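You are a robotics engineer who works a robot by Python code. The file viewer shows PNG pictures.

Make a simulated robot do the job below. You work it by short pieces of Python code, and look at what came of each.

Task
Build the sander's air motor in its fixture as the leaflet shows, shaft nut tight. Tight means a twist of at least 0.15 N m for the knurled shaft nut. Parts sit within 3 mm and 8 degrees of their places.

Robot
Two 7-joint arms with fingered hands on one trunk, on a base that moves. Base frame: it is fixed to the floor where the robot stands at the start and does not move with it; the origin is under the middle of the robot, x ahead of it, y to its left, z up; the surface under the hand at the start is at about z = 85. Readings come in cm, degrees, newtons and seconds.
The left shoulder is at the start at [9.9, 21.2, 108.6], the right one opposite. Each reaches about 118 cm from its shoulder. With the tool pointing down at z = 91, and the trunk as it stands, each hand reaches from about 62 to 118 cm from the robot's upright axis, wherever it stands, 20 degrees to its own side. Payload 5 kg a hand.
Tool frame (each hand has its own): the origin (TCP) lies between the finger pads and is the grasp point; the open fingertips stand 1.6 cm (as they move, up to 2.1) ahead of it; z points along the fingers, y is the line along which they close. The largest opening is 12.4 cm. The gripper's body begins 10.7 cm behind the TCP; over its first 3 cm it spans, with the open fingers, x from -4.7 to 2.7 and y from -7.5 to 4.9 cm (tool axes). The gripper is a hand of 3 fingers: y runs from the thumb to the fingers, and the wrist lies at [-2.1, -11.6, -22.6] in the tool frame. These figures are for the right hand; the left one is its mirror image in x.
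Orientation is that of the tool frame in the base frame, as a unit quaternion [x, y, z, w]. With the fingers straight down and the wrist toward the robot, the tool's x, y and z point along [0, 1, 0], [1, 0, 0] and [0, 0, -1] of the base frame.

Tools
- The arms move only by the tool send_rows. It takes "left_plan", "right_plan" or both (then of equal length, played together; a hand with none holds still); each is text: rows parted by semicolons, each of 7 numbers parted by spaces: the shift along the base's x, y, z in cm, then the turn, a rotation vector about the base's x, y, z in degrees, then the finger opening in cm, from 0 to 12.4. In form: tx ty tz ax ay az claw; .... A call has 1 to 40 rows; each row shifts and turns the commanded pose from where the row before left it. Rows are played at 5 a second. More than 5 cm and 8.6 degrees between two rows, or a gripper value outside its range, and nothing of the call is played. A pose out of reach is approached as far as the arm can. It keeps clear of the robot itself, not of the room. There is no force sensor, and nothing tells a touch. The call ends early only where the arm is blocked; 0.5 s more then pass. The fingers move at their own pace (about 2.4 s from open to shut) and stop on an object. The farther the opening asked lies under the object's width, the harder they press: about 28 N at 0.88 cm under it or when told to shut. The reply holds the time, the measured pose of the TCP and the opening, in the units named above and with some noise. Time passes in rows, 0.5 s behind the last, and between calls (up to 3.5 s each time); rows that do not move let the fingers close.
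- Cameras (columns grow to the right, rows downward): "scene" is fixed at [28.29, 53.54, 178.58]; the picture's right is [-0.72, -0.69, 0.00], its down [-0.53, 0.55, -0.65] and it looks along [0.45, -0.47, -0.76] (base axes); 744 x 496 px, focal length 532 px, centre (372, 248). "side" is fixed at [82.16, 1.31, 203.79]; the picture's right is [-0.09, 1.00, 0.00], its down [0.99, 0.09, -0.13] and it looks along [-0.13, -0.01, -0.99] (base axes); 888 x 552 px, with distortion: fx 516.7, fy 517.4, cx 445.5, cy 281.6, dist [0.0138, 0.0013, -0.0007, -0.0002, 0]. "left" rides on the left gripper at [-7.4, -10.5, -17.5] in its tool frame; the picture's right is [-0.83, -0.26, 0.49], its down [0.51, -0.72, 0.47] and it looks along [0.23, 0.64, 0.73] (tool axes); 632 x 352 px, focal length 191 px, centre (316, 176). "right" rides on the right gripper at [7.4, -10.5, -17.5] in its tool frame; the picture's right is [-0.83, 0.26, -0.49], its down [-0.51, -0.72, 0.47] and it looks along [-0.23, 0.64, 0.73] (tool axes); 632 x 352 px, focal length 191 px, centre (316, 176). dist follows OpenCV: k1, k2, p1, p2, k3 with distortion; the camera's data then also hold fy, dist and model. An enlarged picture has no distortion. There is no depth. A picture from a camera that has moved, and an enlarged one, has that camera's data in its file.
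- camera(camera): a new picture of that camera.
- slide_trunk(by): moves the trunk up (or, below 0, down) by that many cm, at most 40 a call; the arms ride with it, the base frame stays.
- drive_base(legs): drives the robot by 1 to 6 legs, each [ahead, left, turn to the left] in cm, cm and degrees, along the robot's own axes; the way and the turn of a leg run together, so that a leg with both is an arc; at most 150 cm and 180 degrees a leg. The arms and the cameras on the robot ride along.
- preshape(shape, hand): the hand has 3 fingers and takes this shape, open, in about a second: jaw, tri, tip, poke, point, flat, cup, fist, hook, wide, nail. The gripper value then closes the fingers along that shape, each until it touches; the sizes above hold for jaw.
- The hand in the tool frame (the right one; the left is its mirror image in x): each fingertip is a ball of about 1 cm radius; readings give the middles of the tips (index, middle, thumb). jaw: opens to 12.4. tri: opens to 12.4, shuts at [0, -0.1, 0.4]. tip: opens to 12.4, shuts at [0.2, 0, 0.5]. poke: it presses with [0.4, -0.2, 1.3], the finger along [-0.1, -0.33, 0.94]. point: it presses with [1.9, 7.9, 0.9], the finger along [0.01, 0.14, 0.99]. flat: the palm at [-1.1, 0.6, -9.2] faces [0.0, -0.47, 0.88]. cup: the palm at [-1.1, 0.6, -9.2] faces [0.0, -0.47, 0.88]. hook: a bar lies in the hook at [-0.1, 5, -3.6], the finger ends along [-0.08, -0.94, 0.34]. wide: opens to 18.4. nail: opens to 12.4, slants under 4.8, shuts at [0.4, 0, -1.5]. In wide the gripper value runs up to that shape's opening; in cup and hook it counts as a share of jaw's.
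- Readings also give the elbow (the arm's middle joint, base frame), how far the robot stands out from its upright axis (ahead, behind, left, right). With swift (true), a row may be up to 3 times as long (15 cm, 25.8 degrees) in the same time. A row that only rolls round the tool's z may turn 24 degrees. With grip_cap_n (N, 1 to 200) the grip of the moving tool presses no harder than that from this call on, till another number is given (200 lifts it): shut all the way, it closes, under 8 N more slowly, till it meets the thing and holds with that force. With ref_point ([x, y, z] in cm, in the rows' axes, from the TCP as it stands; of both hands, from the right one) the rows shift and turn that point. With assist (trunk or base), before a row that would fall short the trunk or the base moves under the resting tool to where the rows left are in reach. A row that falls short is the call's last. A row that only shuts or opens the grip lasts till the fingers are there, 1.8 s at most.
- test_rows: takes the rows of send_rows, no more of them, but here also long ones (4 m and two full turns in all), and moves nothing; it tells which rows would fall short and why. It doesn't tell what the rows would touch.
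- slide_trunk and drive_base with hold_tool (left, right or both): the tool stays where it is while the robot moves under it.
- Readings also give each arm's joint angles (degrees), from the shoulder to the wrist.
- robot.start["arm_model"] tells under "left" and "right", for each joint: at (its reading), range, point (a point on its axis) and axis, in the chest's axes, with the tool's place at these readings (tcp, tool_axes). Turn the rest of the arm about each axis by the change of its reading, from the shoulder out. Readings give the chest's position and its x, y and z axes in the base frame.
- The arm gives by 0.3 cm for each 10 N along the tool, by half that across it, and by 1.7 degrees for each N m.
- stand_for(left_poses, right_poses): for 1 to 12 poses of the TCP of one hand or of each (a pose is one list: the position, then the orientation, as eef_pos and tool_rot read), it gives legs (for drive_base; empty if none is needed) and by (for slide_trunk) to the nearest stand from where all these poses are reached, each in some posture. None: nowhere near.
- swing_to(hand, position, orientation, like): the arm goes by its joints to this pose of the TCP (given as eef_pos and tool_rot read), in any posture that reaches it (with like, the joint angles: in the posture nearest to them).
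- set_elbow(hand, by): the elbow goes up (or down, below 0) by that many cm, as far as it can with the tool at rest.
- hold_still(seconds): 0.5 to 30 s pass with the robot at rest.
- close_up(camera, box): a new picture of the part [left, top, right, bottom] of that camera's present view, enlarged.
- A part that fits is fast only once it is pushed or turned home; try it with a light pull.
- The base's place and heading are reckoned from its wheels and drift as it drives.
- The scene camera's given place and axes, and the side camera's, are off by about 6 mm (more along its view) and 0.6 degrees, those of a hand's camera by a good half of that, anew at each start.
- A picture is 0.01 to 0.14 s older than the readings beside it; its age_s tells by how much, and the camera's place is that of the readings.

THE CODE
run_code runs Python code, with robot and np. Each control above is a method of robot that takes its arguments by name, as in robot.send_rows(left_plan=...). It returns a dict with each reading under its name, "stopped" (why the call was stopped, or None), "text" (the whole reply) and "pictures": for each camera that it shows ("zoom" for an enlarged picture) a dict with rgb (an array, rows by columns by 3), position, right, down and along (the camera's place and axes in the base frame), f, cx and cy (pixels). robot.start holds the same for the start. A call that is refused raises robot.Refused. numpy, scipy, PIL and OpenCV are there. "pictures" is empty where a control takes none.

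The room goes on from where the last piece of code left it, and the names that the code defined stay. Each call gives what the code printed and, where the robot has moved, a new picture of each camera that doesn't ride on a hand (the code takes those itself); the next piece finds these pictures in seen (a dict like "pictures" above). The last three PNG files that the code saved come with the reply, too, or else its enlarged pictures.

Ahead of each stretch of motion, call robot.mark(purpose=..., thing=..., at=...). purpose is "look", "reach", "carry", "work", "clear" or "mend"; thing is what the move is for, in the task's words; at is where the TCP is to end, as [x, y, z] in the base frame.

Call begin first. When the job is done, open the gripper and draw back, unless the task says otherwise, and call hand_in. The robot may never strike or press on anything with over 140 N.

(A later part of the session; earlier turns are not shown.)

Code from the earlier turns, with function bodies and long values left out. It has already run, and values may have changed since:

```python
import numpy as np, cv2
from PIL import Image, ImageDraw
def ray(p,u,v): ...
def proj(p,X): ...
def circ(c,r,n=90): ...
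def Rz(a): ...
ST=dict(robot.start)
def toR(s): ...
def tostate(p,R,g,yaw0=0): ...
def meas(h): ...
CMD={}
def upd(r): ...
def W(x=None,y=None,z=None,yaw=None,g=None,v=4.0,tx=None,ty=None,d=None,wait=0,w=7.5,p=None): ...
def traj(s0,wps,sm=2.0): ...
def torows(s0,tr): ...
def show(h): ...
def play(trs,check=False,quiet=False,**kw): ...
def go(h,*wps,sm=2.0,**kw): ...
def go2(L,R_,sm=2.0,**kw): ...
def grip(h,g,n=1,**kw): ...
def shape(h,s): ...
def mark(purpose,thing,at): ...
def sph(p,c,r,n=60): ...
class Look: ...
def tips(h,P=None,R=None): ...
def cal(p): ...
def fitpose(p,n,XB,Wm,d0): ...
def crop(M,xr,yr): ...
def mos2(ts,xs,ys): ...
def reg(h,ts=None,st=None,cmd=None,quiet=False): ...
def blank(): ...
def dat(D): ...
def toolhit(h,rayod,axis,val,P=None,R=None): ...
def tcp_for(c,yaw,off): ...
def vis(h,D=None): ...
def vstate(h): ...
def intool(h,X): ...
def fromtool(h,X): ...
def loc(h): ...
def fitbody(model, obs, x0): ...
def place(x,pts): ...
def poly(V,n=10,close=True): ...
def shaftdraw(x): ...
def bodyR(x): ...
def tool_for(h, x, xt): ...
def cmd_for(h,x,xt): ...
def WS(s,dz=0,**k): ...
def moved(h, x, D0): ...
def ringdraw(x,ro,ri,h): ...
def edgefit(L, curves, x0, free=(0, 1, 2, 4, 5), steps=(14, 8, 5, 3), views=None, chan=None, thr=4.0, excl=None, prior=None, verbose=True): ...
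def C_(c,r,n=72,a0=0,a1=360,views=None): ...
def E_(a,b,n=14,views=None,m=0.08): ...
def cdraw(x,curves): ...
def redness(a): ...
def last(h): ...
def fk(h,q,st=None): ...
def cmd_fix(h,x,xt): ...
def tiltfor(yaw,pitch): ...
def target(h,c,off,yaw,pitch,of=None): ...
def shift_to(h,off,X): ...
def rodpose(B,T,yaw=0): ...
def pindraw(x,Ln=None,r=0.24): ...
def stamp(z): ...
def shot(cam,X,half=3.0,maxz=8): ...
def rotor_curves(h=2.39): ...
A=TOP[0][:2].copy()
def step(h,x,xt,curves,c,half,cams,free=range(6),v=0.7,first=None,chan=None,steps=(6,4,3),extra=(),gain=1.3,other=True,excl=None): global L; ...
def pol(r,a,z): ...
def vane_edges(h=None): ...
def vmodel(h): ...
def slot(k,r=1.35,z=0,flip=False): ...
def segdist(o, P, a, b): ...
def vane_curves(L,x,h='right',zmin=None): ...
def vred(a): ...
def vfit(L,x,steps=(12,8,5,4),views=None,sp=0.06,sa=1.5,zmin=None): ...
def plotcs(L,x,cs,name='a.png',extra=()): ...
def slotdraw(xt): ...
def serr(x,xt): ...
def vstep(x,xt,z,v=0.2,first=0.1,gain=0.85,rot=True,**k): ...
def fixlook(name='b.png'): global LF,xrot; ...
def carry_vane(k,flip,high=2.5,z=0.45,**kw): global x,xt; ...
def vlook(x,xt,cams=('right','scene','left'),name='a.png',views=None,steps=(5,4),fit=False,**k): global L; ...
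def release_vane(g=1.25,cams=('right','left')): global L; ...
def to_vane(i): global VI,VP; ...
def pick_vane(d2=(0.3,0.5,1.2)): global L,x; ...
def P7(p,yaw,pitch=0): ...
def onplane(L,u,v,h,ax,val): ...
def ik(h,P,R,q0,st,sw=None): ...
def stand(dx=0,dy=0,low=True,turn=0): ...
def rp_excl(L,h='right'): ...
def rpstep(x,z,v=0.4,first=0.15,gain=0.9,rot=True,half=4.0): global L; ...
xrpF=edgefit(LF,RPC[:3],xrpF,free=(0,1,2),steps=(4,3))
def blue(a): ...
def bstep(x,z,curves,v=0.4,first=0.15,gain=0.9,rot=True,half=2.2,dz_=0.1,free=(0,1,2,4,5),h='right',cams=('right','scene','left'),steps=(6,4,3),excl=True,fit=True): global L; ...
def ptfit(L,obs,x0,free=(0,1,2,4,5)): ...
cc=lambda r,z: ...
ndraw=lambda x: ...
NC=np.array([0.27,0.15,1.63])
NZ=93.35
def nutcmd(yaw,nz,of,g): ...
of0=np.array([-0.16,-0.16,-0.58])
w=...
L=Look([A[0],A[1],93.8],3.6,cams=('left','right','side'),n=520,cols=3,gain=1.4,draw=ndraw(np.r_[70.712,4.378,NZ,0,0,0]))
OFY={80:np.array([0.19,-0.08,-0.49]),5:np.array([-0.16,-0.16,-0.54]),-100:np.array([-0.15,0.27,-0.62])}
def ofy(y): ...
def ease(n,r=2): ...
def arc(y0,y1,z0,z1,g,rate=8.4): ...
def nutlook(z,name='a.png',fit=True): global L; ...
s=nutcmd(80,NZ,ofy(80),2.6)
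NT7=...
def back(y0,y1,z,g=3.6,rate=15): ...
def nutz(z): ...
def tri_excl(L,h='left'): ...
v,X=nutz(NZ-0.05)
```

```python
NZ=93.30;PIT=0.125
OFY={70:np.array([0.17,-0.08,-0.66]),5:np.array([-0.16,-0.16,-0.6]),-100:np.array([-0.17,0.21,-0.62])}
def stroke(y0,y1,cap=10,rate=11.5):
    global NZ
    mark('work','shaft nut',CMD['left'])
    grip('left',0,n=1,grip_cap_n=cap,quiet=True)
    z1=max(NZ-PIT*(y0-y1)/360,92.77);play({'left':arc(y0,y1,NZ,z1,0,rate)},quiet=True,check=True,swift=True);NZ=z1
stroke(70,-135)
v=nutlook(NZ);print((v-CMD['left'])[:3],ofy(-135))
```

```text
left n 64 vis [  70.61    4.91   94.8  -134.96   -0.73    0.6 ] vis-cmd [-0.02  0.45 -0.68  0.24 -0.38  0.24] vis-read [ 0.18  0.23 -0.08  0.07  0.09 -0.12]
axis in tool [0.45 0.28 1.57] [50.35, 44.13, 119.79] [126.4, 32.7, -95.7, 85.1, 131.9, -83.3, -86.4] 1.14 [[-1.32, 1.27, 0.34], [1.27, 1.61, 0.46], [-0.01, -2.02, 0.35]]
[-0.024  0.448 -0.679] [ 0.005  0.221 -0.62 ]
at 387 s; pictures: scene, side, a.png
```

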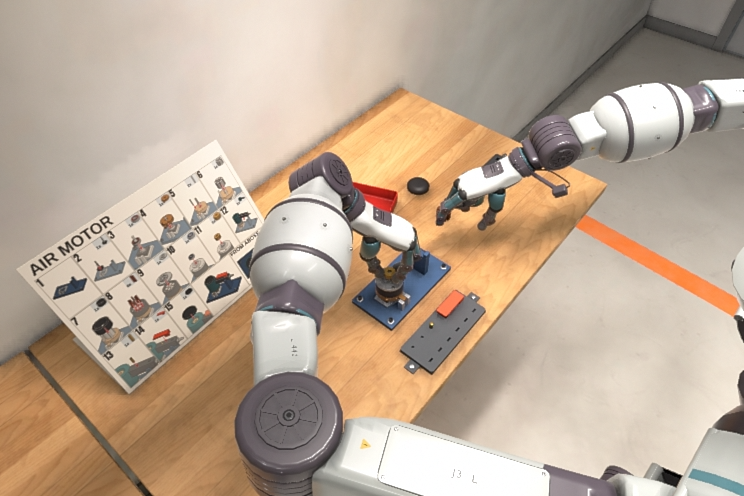

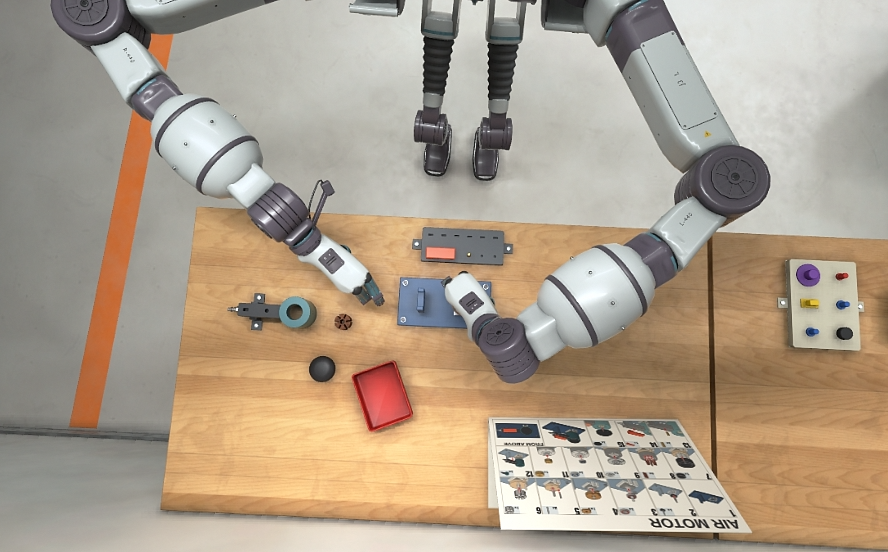

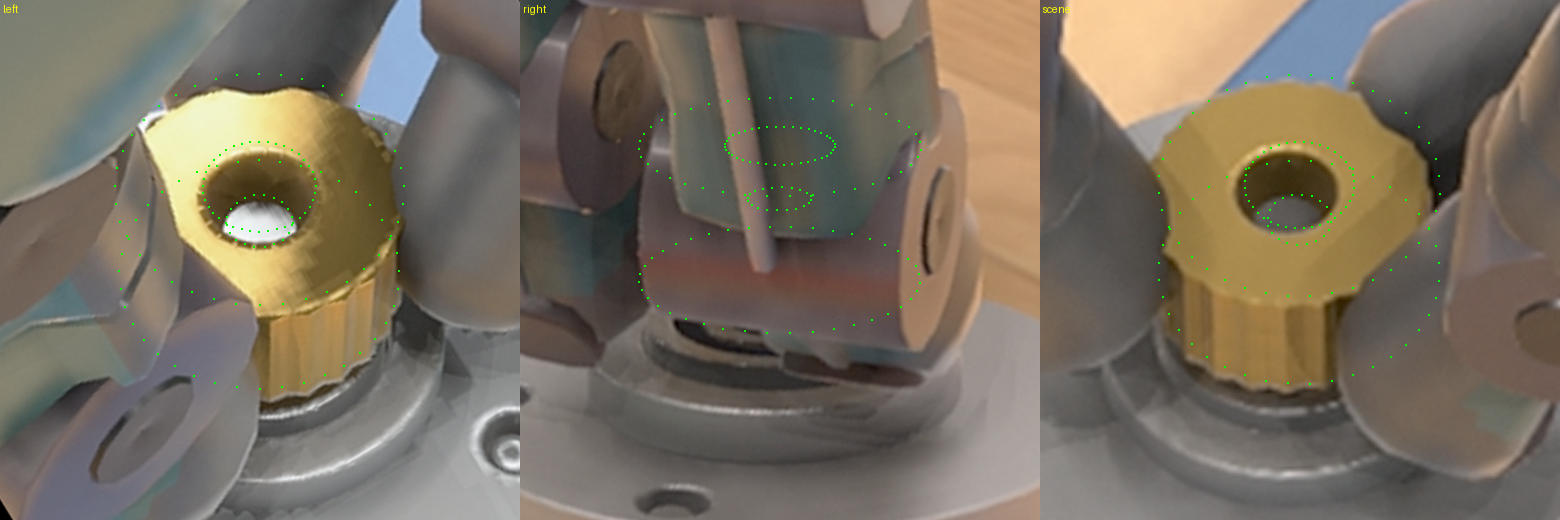

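```python
OFY[-135]=np.array([0.0,0.47,-0.66]);OFY[-100]=np.array([-0.17,0.27,-0.64])
def rewind(y1=70,g=3.4):
    mark('reach','shaft nut',CMD['left'])
    y0=CMD['left'][3]+0.2
    grip('left',g,n=1,quiet=True,grip_cap_n=200)
    tr=arc(y0,y1,NZ,NZ,g,18);tr[-2:,6]=[3.0,2.7];play({'left':tr},quiet=True,swift=True)
rewind();v,X=nutz(NZ);print((v-CMD['left'])[:3]);NZ=X[2]
stroke(70,-135);v=loc('left');rewind();v,X=nutz(NZ)
```

```text
left n 153 vis [70.89  4.05 94.94 70.    0.77 -0.37] vis-cmd [ 0.15 -0.16 -0.58  0.2   0.3  -0.2 ] vis-read [ 0.39 -0.25 -0.16  0.04  0.02 -0.  ]
axis in tool [0.28 0.22 1.71] [51.81, 33.85, 132.16] [143.5, 18.9, -114.6, 104.0, 86.9, -101.6, 149.1] 2.77 [[-1.08, 2.08, 0.44], [1.35, 2.32, 0.41], [0.06, -2.11, 0.34]]
fit [70.714  4.342 93.239  0.     0.     0.   ] inliers {0: '16/18', 1: '7/7'}
nut z 93.239 plate z 91.461 gap 0.478
[ 0.146 -0.161 -0.58 ]
left n 63 vis [  70.65    4.54   94.86 -134.89   -1.02    0.5 ] vis-cmd [ 0.01  0.33 -0.59  0.31 -0.67  0.15] vis-read [ 0.21  0.24 -0.11  0.03 -0.05 -0.15]
left n 154 vis [70.92  4.07 94.92 69.96  0.32 -0.26] vis-cmd [ 0.18 -0.14 -0.54  0.16 -0.15 -0.09] vis-read [ 0.41 -0.29 -0.11 -0.01  0.02  0.03]
axis in tool [0.3  0.21 1.75] [52.04, 33.92, 131.74] [143.0, 19.3, -114.1, 103.9, 86.6, -101.7, 148.9] 2.69 [[-1.22, 2.15, 0.46], [1.28, 2.17, 0.32], [-0.06, -2.12, 0.38]]
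fit [70.707  4.385 93.149  0.     0.     0.   ] inliers {0: '12/12', 1: '4/4'}
nut z 93.149 plate z 91.446 gap 0.403
at 403 s; pictures: scene, side, a.png
```

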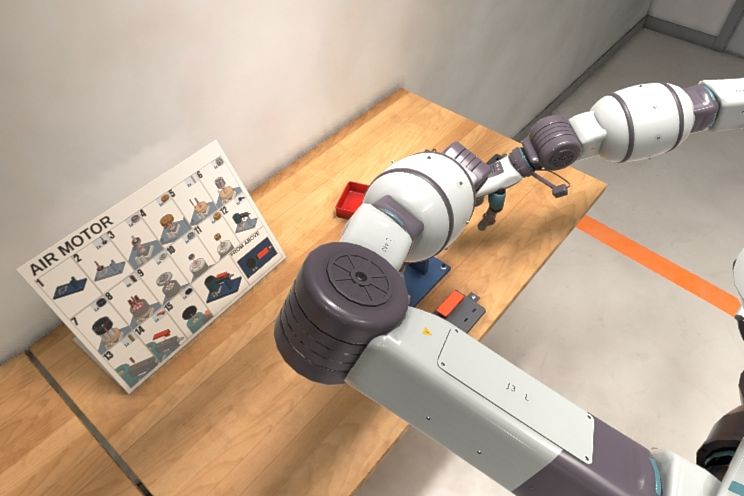

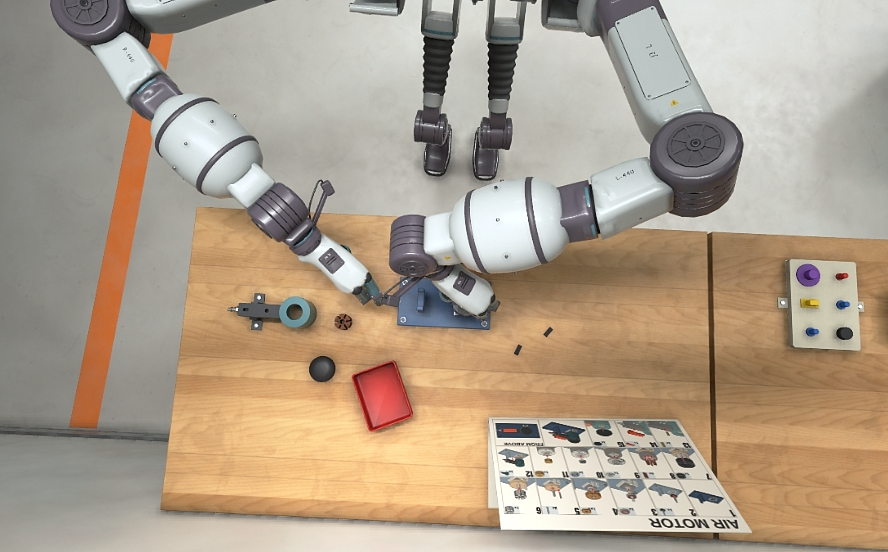

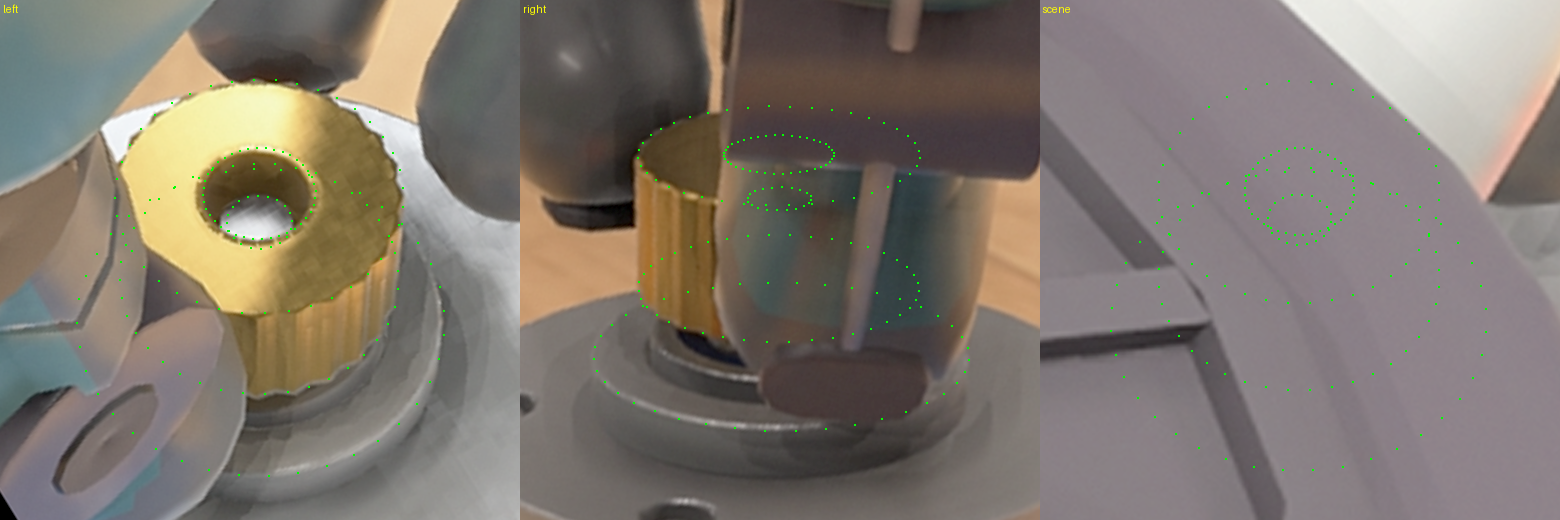

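```python
NZ=93.16;OFY[70]=np.array([0.17,-0.13,-0.58]);OFY[-135]=np.array([0.0,0.40,-0.62]);OFY[-100]=np.array([-0.17,0.24,-0.62])
for i in range(4):
    stroke(70,-135);rewind();v,X=nutz(NZ)
    if abs(X[2]-NZ)>0.06: print('height differs');break
```

```text
left n 152 vis [71.    4.16 94.66 69.97  0.48 -0.31] vis-cmd [ 0.26 -0.1  -0.64  0.17  0.01 -0.14] vis-read [ 0.4  -0.23 -0.13  0.12  0.07 -0.01]
axis in tool [0.34 0.09 1.57] [52.08, 33.91, 131.56] [142.2, 19.4, -113.8, 103.9, 85.9, -102.0, 149.0] 2.74 [[-1.19, 2.31, 0.42], [1.11, 2.31, 0.46], [0.03, -2.32, 0.32]]
fit [70.71   4.39  93.083  0.     0.     0.   ] inliers {0: '19/19', 1: '6/6'}
nut z 93.083 plate z 91.454 gap 0.329
left n 153 vis [71.01  4.1  94.63 69.8   0.4  -0.18] vis-cmd [ 0.27 -0.16 -0.6   0.   -0.07 -0.  ] vis-read [ 0.47 -0.13 -0.15 -0.05 -0.04  0.02]
axis in tool [0.37 0.14 1.61] [51.99, 33.56, 132.18] [143.6, 19.1, -115.1, 104.0, 86.9, -100.8, 148.9] 2.76 [[-1.2, 1.79, 0.43], [1.36, 2.0, 0.21], [0.01, -1.88, 0.2]]
fit [70.723  4.391 92.994  0.     0.     0.   ] inliers {0: '6/8', 1: '7/7'}
Traceback (most recent call last):
  File "code192", line 3, in <module>
    stroke(70,-135);rewind();v,X=nutz(NZ)
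                                 ~~~~^^^^
  File "code189", line 8, in nutz
    B=edgefit(L,[C_([0,0,0.587],2.9,60,150,330,views=(1,)),C_([0,0,1.087],1.6,30,170,300,views=(1,))],xrpF,free=(2,),steps=(6,4,3),verbose=False)
ValueError: matmul: Input operand 1 has a mismatch in its core dimension 0, with gufunc signature (n?,k),(k,m?)->(n?,m?) (size 3 is different from 0)
at 426 s; pictures: scene, side, a.png
```

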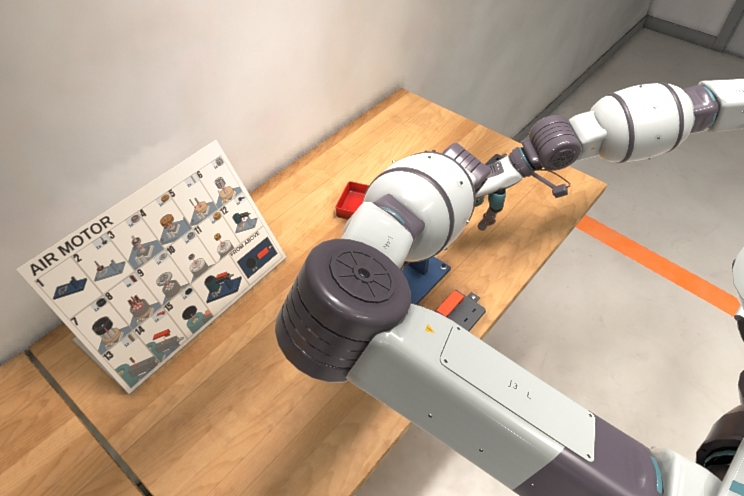

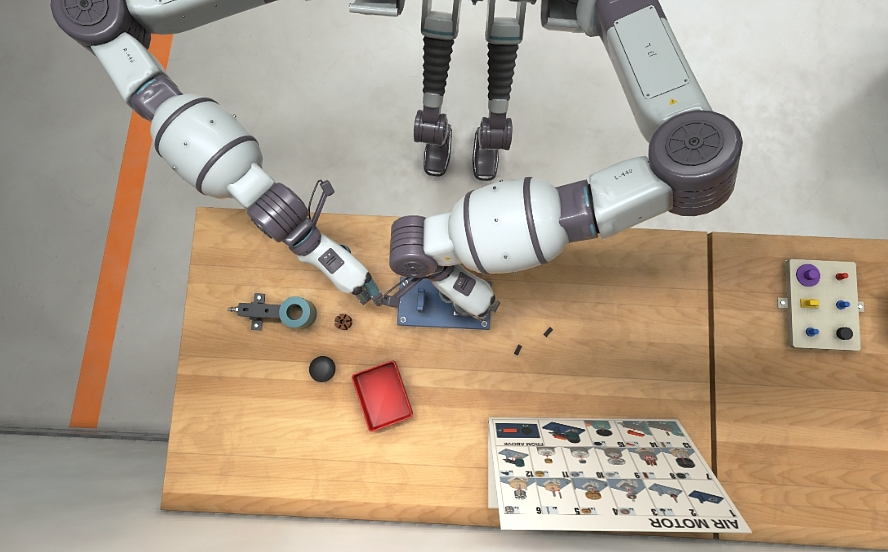

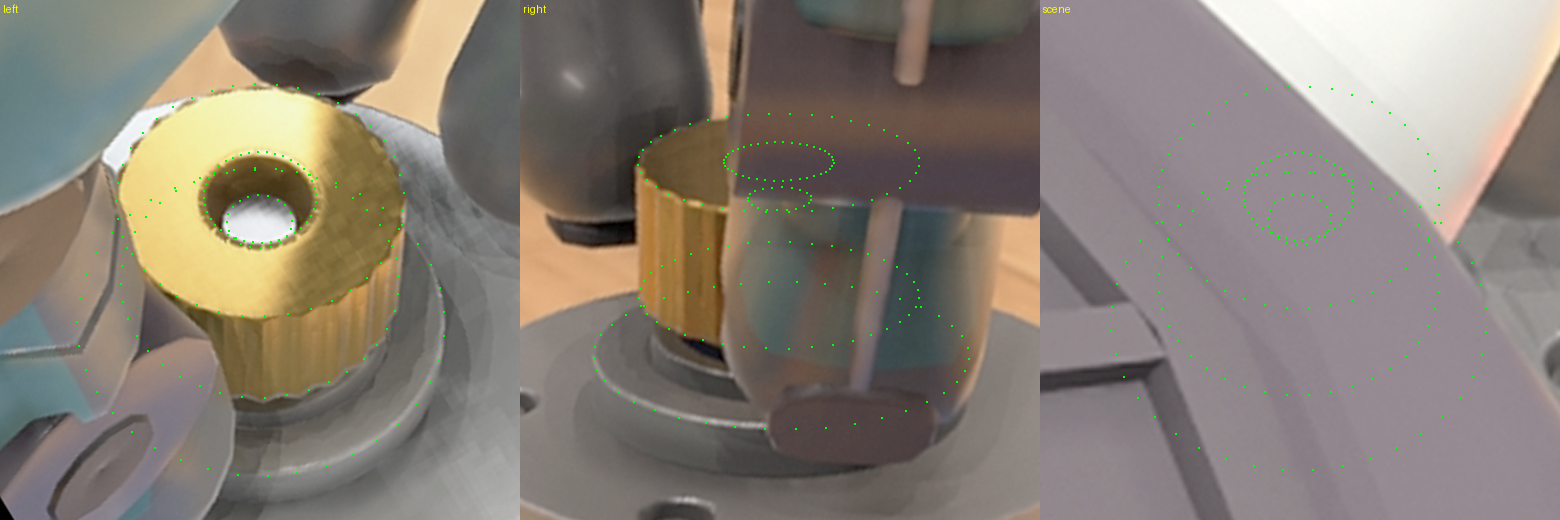

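```python
def nutz(z):
    v=nutlook(z,name=None)
    try: X=edgefit(L,NT7,np.r_[70.712,4.378,z,0,0,0],free=(0,1,2),steps=(8,5,3),excl=tri_excl(L))
    except Exception as e: X=np.r_[70.712,4.378,z,0,0,0];print('no fit')
    L.plot('a.png',draw=ndraw(X)+[circ(xrpF[:3]+[0,0,1.087],1.6,40)]);print('nut z',X[2].round(3),'expected',round(z,3));return v,X
def rewind(y1=70,g=3.3):
    mark('reach','shaft nut',CMD['left'])
    y0=CMD['left'][3]+0.2
    grip('left',g,n=1,quiet=True,grip_cap_n=200)
    play({'left':arc(y0,y1,NZ,NZ,g,18)},quiet=True,swift=True)
OFY[70]=np.array([0.22,-0.13,-0.6]);NZ=93.01
for i in range(2):
    stroke(70,-135);rewind();v,X=nutz(NZ)
```

```text
left n 150 vis [70.95  4.14 94.64 70.1   0.38 -0.5 ] vis-cmd [ 0.26 -0.12 -0.53  0.3  -0.09 -0.33] vis-read [ 0.34 -0.2  -0.21 -0.09 -0.01 -0.08]
axis in tool [0.31 0.13 1.7 ] [52.41, 34.38, 131.12] [140.9, 19.7, -112.9, 103.9, 84.9, -102.8, 149.2] 3.24 [[-1.37, 2.5, 0.46], [1.2, 2.68, 0.53], [-0.03, -2.74, 0.43]]
fit [70.701  4.323 92.975  0.     0.     0.   ] inliers {0: '28/31', 1: '6/6'}
nut z 92.975 expected 92.939
left n 151 vis [71.07  4.12 94.73 69.66  0.44 -0.36] vis-cmd [ 0.38 -0.14 -0.36 -0.14 -0.03 -0.19] vis-read [ 0.3  -0.22 -0.14  0.05 -0.08 -0.03]
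axis in tool [0.43 0.1  1.87] [52.36, 33.92, 132.0] [141.9, 19.3, -114.2, 103.8, 85.6, -101.6, 148.8] 3.42 [[-1.18, 2.62, 0.54], [1.3, 2.56, 0.47], [0.04, -2.68, 0.33]]
fit [70.715  4.387 92.866  0.     0.     0.   ] inliers {0: '11/12', 1: '10/10'}
nut z 92.866 expected 92.868
at 447 s; pictures: scene, side, a.png
```

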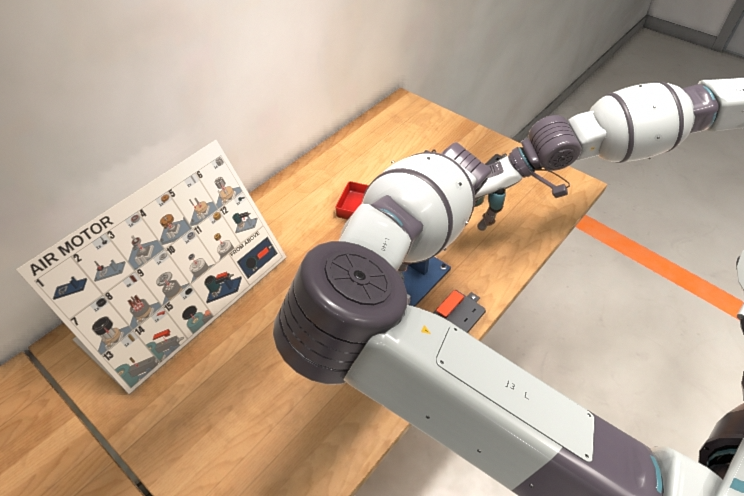

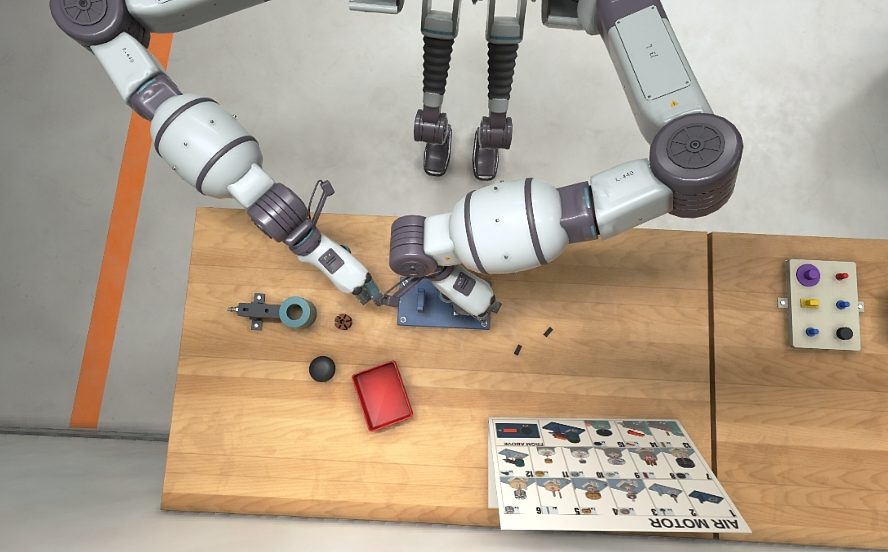

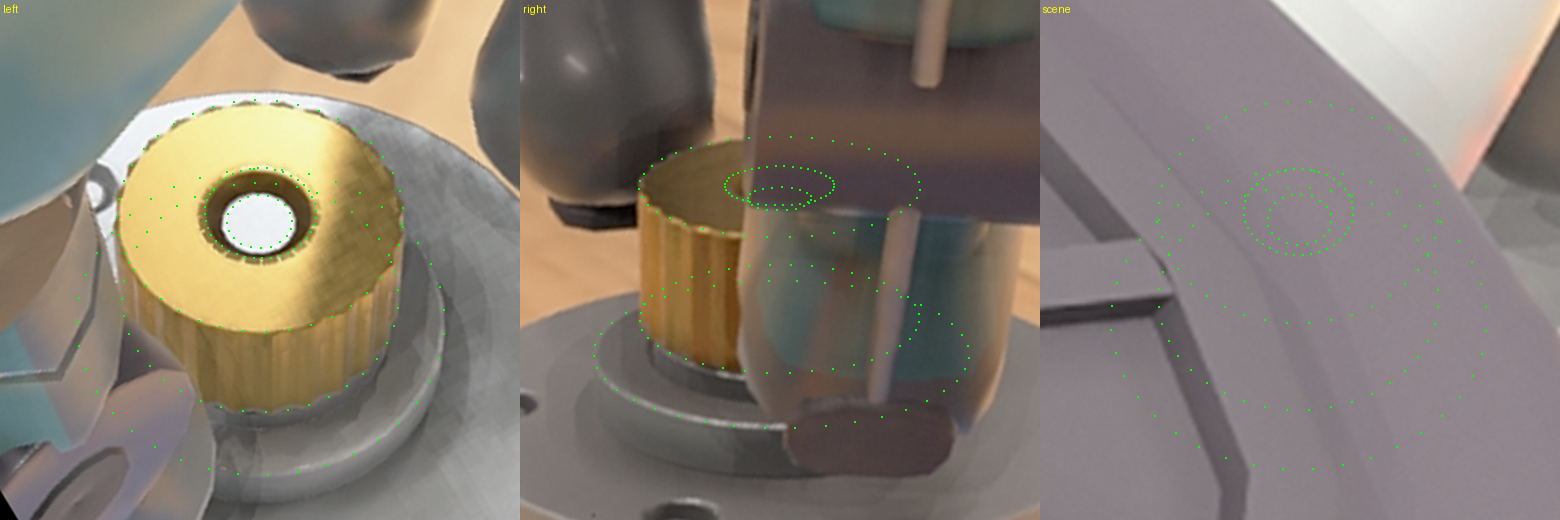

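```python
def knurl(L,X,k=0,N=24,show_=None):
    ex=tri_excl(L);V=L.V[k];im=L.ims[k].astype(np.float32);az=np.degrees(np.arctan2(*(V['position'][:2]-X[:2])[::-1]))
    th=az+np.arange(-180,180,1.0);rr=np.arange(1.0,1.32,0.01)
    P=np.stack([X[0]+rr[:,None]*np.cos(np.radians(th)),X[1]+rr[:,None]*np.sin(np.radians(th)),np.full((len(rr),len(th)),X[2]+1.2)],-1)
    uv=(proj(V,P)-.5).astype(np.float32);a=cv2.remap(im,uv[...,0],uv[...,1],cv2.INTER_LINEAR)
    th2=az+np.arange(-75,75,0.5);zz=np.arange(0.1,1.1,0.02)
    P2=np.stack(np.broadcast_arrays(X[0]+1.18*np.cos(np.radians(th2)),X[1]+1.18*np.sin(np.radians(th2)),X[2]+zz[::-1,None]),-1)
    uv2=(proj(V,P2)-.5).astype(np.float32);b=cv2.remap(im,uv2[...,0],uv2[...,1],cv2.INTER_LINEAR)
    return a,b,az
a,b,az=knurl(L,X);print(az)
im=Image.new('RGB',(1440,128+200));im.paste(Image.fromarray(a.astype(np.uint8)).resize((1440,128)),(0,0));im.paste(Image.fromarray(b.astype(np.uint8)).resize((1200,200)),(0,128));im.save('b.png')
g=a[13:22].mean((0,2));g=g-cv2.GaussianBlur(g[None],(0,0),8)[0];F=abs(np.fft.rfft(g));print([(i,int(F[i])) for i in np.argsort(-F)[:6]])
```

```text
-74.14476439034317
[(np.int64(24), 2373), (np.int64(23), 1492), (np.int64(25), 1045), (np.int64(26), 759), (np.int64(22), 490), (np.int64(28), 379)]
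at 447 s; pictures: b.png
```

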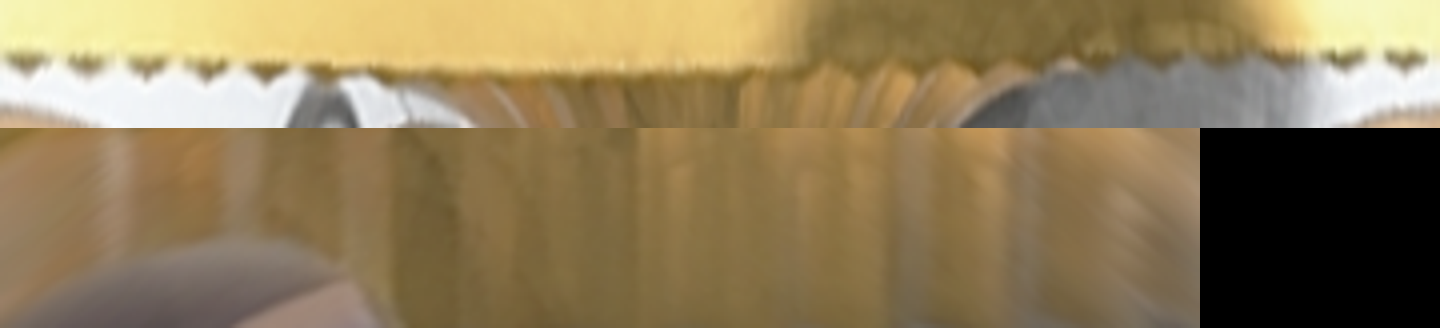

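```python
def phase(L,X,k=0):
    V=L.V[k];im=L.ims[k].astype(np.float32);az=np.degrees(np.arctan2(*(V['position'][:2]-X[:2])[::-1]));ex=tri_excl(L)
    th=az+np.r_[np.arange(90,270,0.5)];rr=np.arange(1.02,1.32,0.005)
    P=np.stack([X[0]+rr[:,None]*np.cos(np.radians(th)),X[1]+rr[:,None]*np.sin(np.radians(th)),np.full((len(rr),len(th)),X[2]+1.2)],-1)
    uv=(proj(V,P)-.5).astype(np.float32);a=cv2.remap(im,uv[...,0],uv[...,1],cv2.INTER_LINEAR)
    y=(a[...,0]-a[...,2])/(a[...,0]+a[...,2]+1);y0=y[:6].mean(0);y1=y[-6:].mean(0);ok=(y0-y1>0.12)&(y1<0.1)
    r=rr[0]+0.005*np.clip((y-y1)/(y0-y1+1e-6),0,1).sum(0);r=np.where(ok,r,np.median(r[ok]));r=r-cv2.GaussianBlur(r[None],(0,0),14)[0]
    c=(r*np.exp(1j*24*np.radians(th)))[ok].mean();return round(np.degrees(np.angle(c))/24%15,1),round(2*abs(c),3),int(ok.sum())
print('phase',phase(L,X))
NZ=92.87;OFY[70]=np.array([0.3,-0.13,-0.45])
for k in (5,-100,-135): OFY[k][2]=-0.52
def settle(y):
    s=nutcmd(y,NZ,ofy(y),2.8);play({'left':np.array([s])},quiet=True)
settle(70);stroke(70,-135);v=nutlook(NZ,'b.png')
rewind(y1=70);v,X=nutz(NZ);print('phase',phase(L,X))
```

```text
phase (np.float64(6.6), np.float64(0.013), 280)
left n 63 vis [  70.73    4.67   94.68 -134.96   -0.57    0.28] vis-cmd [ 0.09  0.39 -0.27  0.24 -0.21 -0.08] vis-read [ 0.21  0.3  -0.09 -0.04  0.03 -0.09]
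axis in tool [0.19 0.2  1.89] [50.59, 43.88, 119.47] [125.5, 32.4, -95.5, 84.7, 131.1, -83.0, -86.5] 1.24 [[-1.29, 1.38, 0.53], [1.38, 1.33, 0.5], [0.0, -2.17, 0.3]]
left n 150 vis [70.96  4.26 94.58 69.68  0.56 -0.38] vis-cmd [ 0.35 -0.   -0.29 -0.12  0.09 -0.21] vis-read [ 0.45 -0.23 -0.24  0.07  0.03 -0.06]
axis in tool [0.27 0.01 1.78] [52.28, 34.48, 130.98] [141.0, 19.7, -113.3, 104.0, 84.8, -102.5, 148.9] 3.42 [[-1.18, 2.58, 0.5], [1.2, 2.59, 0.48], [0.01, -2.82, 0.41]]
fit [70.699  4.363 92.821  0.     0.     0.   ] inliers {0: '18/19', 1: '6/6'}
nut z 92.821 expected 92.799
phase (np.float64(5.0), np.float64(0.014), 360)
at 459 s; pictures: scene, side, b.png, a.png
```

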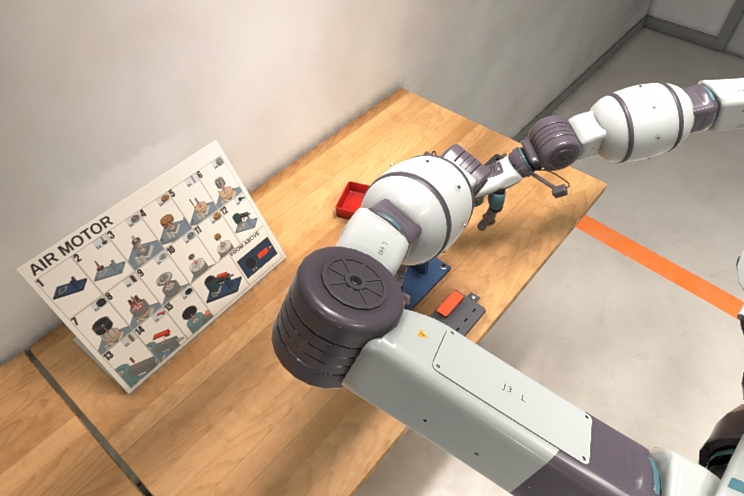

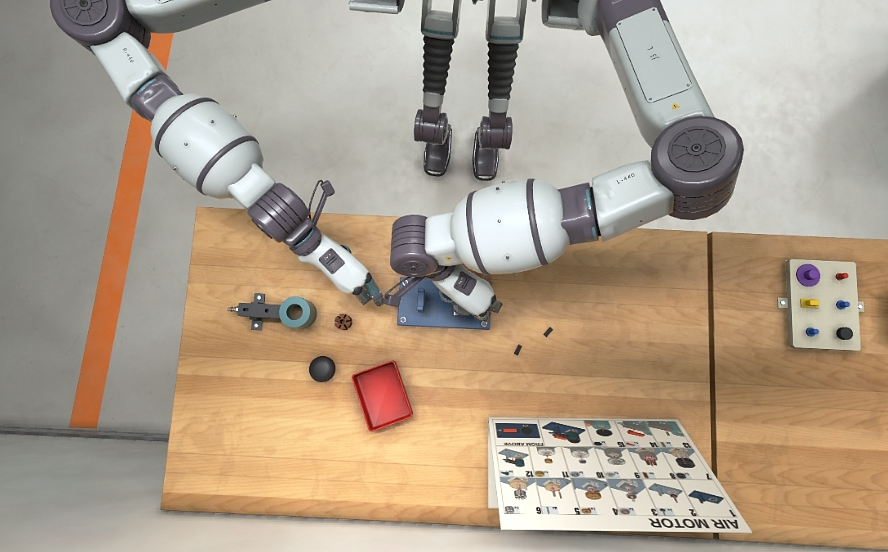

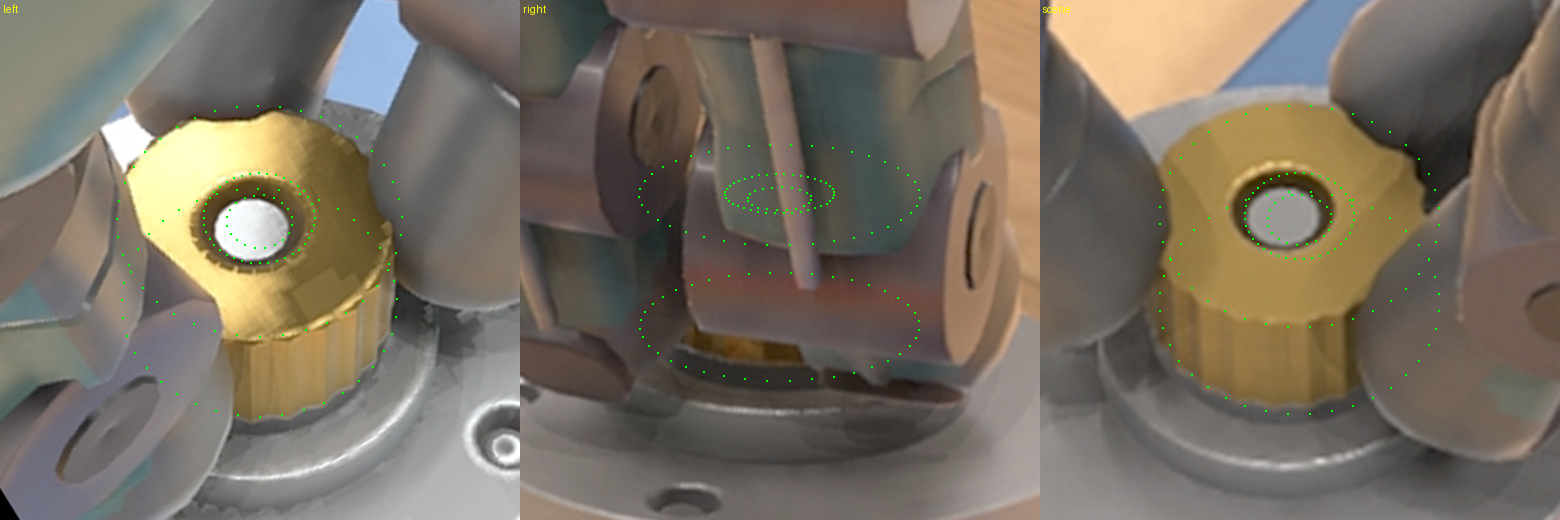

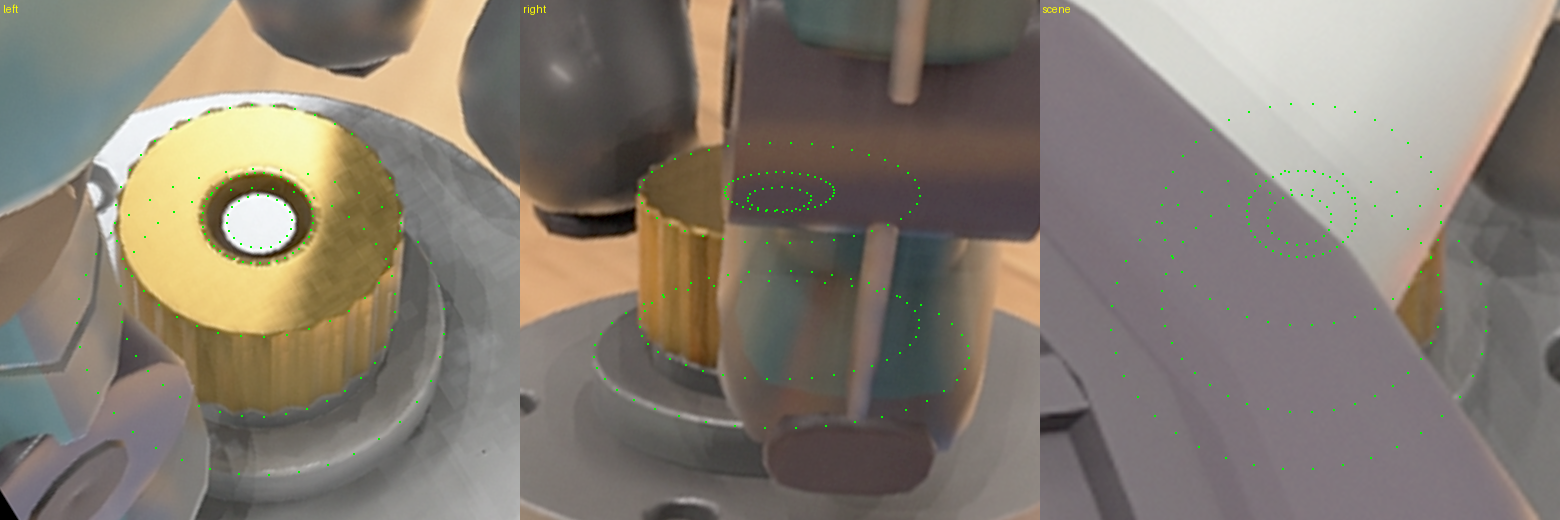

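```python
def phase2(L,X,k=0,a0=-15,a1=62):
    V=L.V[k];im=L.ims[k].astype(np.float32);az=np.degrees(np.arctan2(*(V['position'][:2]-X[:2])[::-1]))
    th=az+np.arange(a0,a1,0.5);rr=np.arange(1.0,1.36,0.005)
    P=np.stack([X[0]+rr[:,None]*np.cos(np.radians(th)),X[1]+rr[:,None]*np.sin(np.radians(th)),np.full((len(rr),len(th)),X[2])],-1)
    uv=(proj(V,P)-.5).astype(np.float32);a=cv2.remap(im,uv[...,0],uv[...,1],cv2.INTER_LINEAR)
    y=(a[...,0]-a[...,2])/(a[...,0]+a[...,2]+1);y0=y[:6].mean(0);y1=y[-6:].mean(0);ok=(y0-y1>0.1)
    r=rr[0]+0.005*np.clip((y-y1)/(y0-y1+1e-6),0,1).sum(0);r=r-np.polyval(np.polyfit(th[ok]-az,r[ok],2),th-az)
    c=(r*np.exp(1j*24*np.radians(th)))[ok].mean();return round(float(np.degrees(np.angle(c))/24%15),1),round(2*float(abs(c)),3),int(ok.sum())
print('open',phase2(L,X))
NZ=92.82
for k in OFY: OFY[k][2]=-0.36
OFY[70][:2]=[0.32,-0.08];OFY[5][:2]=[-0.05,-0.12];OFY[-135][:2]=[0.08,0.42];OFY[-100][:2]=[-0.1,0.26]
def closedlook(name):
    v=nutlook(NZ,None);X=edgefit(L,[C_([0,0,1.2],0.47,36,views=(0,))],np.r_[70.712,4.378,NZ,0,0,0],free=(0,1),steps=(14,8,4),verbose=False)
    L.plot(name,draw=ndraw(X));print('yaw',v[3].round(1),'centre',X[:2].round(2),'phase',phase2(L,X));return X
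settle(70);mark('work','shaft nut',CMD['left'])
grip('left',0,n=2,grip_cap_n=14,quiet=True);closedlook('c.png')
y=70
for nm in ('b.png','a.png'):
    play({'left':arc(y,y-52.5,NZ,max(NZ-0.018,92.78),0,8.4)},quiet=True,check=True);y-=52.5;NZ=max(NZ-0.018,92.78);closedlook(nm)
```

```text
open (6.2, 0.025, 154)
left n 153 vis [70.9   4.04 94.48 69.59  0.6  -0.33] vis-cmd [ 0.31 -0.17 -0.33 -0.21  0.13 -0.16] vis-read [ 0.41 -0.19 -0.22 -0.02 -0.03  0.02]
axis in tool [0.3  0.23 1.67] [52.24, 34.14, 131.49] [140.9, 19.5, -113.3, 104.0, 84.8, -102.5, 149.0] 1.38 [[-1.35, 1.55, 0.39], [1.33, 1.61, 0.42], [0.0, -1.84, 0.42]]
yaw 69.6 centre [70.67  4.39] phase (7.1, 0.025, 122)
left n 167 vis [70.64  4.13 94.42 17.6   0.42 -0.54] vis-cmd [ 0.01 -0.08 -0.37  0.3   0.27 -0.06] vis-read [ 0.14 -0.21 -0.11  0.04  0.12 -0.17]
axis in tool [0.21 0.13 1.62] [48.16, 42.76, 131.99] [145.0, 30.7, -116.6, 118.0, 63.6, -78.0, 109.1] 1.51 [[-1.15, 1.44, 0.48], [1.31, 1.38, 0.28], [-0.62, -1.75, 0.31]]
yaw 17.6 centre [70.78  4.42] phase (12.7, 0.022, 80)
left n 140 vis [ 70.58   4.37  94.51 -34.91  -0.46  -0.45] vis-cmd [-0.02  0.17 -0.26  0.29 -0.17 -0.04] vis-read [ 0.06 -0.04 -0.11  0.06 -0.06  0.02]
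axis in tool [0.09 0.09 1.73] [43.66, 50.64, 130.6] [145.0, 41.8, -118.9, 116.6, 70.4, -42.5, 50.8] 1.26 [[-1.17, 1.68, 0.63], [1.31, 1.07, 0.24], [0.29, -1.84, 0.3]]
yaw -34.9 centre [70.67  4.43] phase (9.9, 0.02, 142)
at 466 s; pictures: scene, side, c.png, b.png, a.png
```

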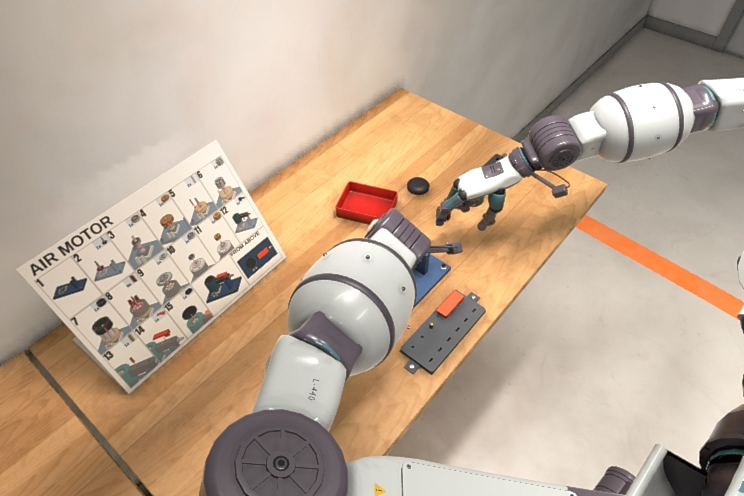

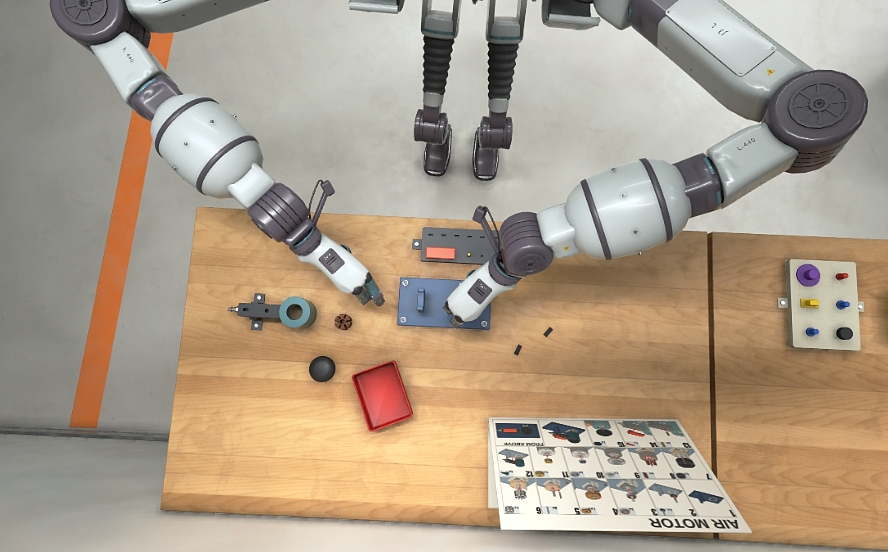

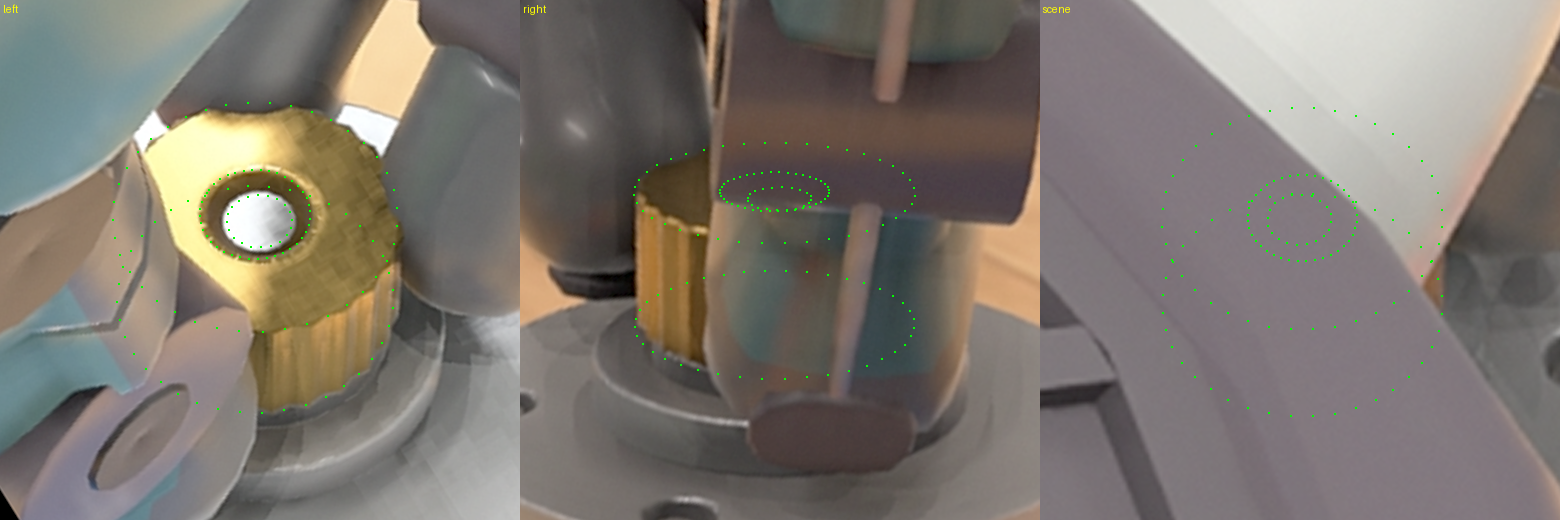

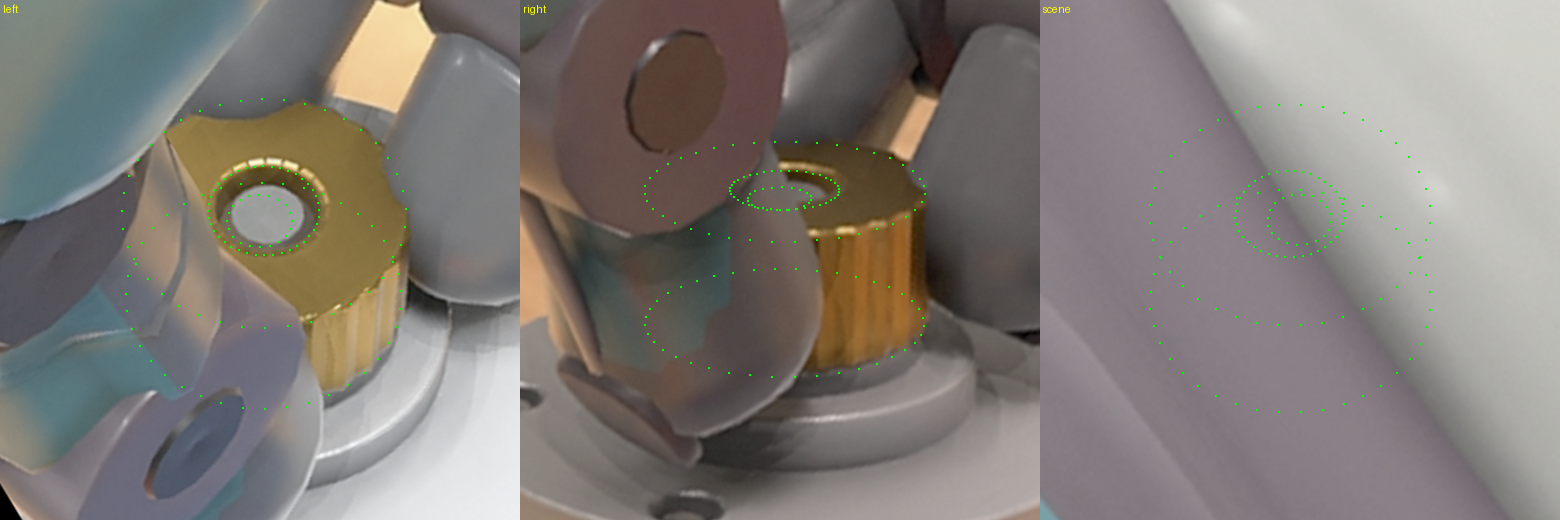

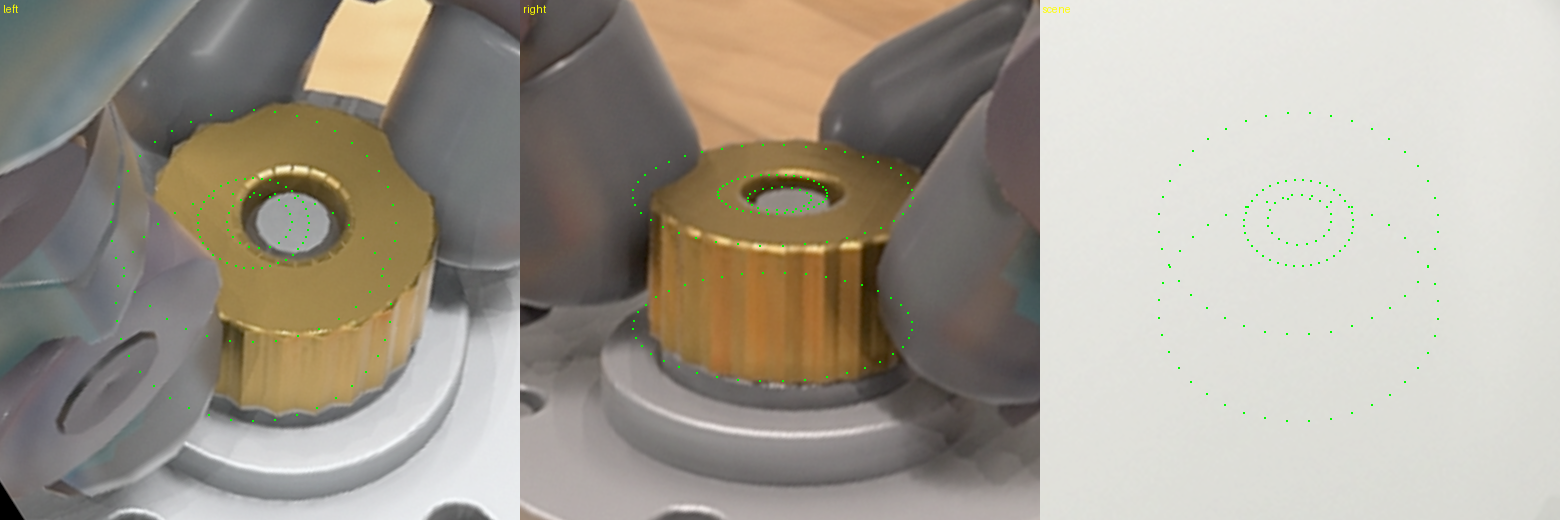

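```python
mark('reach','shaft nut',CMD['left'])
grip('left',3.0,n=1,quiet=True,grip_cap_n=200)
v,X=nutz(92.79);print('phase',phase(L,X),phase2(L,X),phase2(L,X,1,-50,50));print((v-CMD['left'])[:3],ofy(-35))
```

```text
left n 136 vis [ 70.5    4.29  94.39 -35.29  -0.33  -0.51] vis-cmd [-0.1   0.08 -0.38 -0.09 -0.05 -0.1 ] vis-read [ 0.03 -0.04 -0.11 -0.06  0.07 -0.05]
axis in tool [0.2 0.1 1.6] [43.42, 50.76, 130.79] [144.9, 41.7, -118.9, 116.6, 70.3, -42.4, 50.5] 3.16 [[-1.15, 2.51, 0.48], [1.28, 2.42, 0.39], [0.06, -2.74, 0.28]]
fit [70.694  4.346 92.84   0.     0.     0.   ] inliers {0: '20/21', 1: '22/25'}
nut z 92.84 expected 92.79
phase (np.float64(11.4), np.float64(0.009), 327) (10.5, 0.022, 154) (11.1, 0.007, 200)
[-0.098  0.082 -0.383] [-0.174  0.048 -0.36 ]
at 467 s; pictures: scene, side, a.png
```

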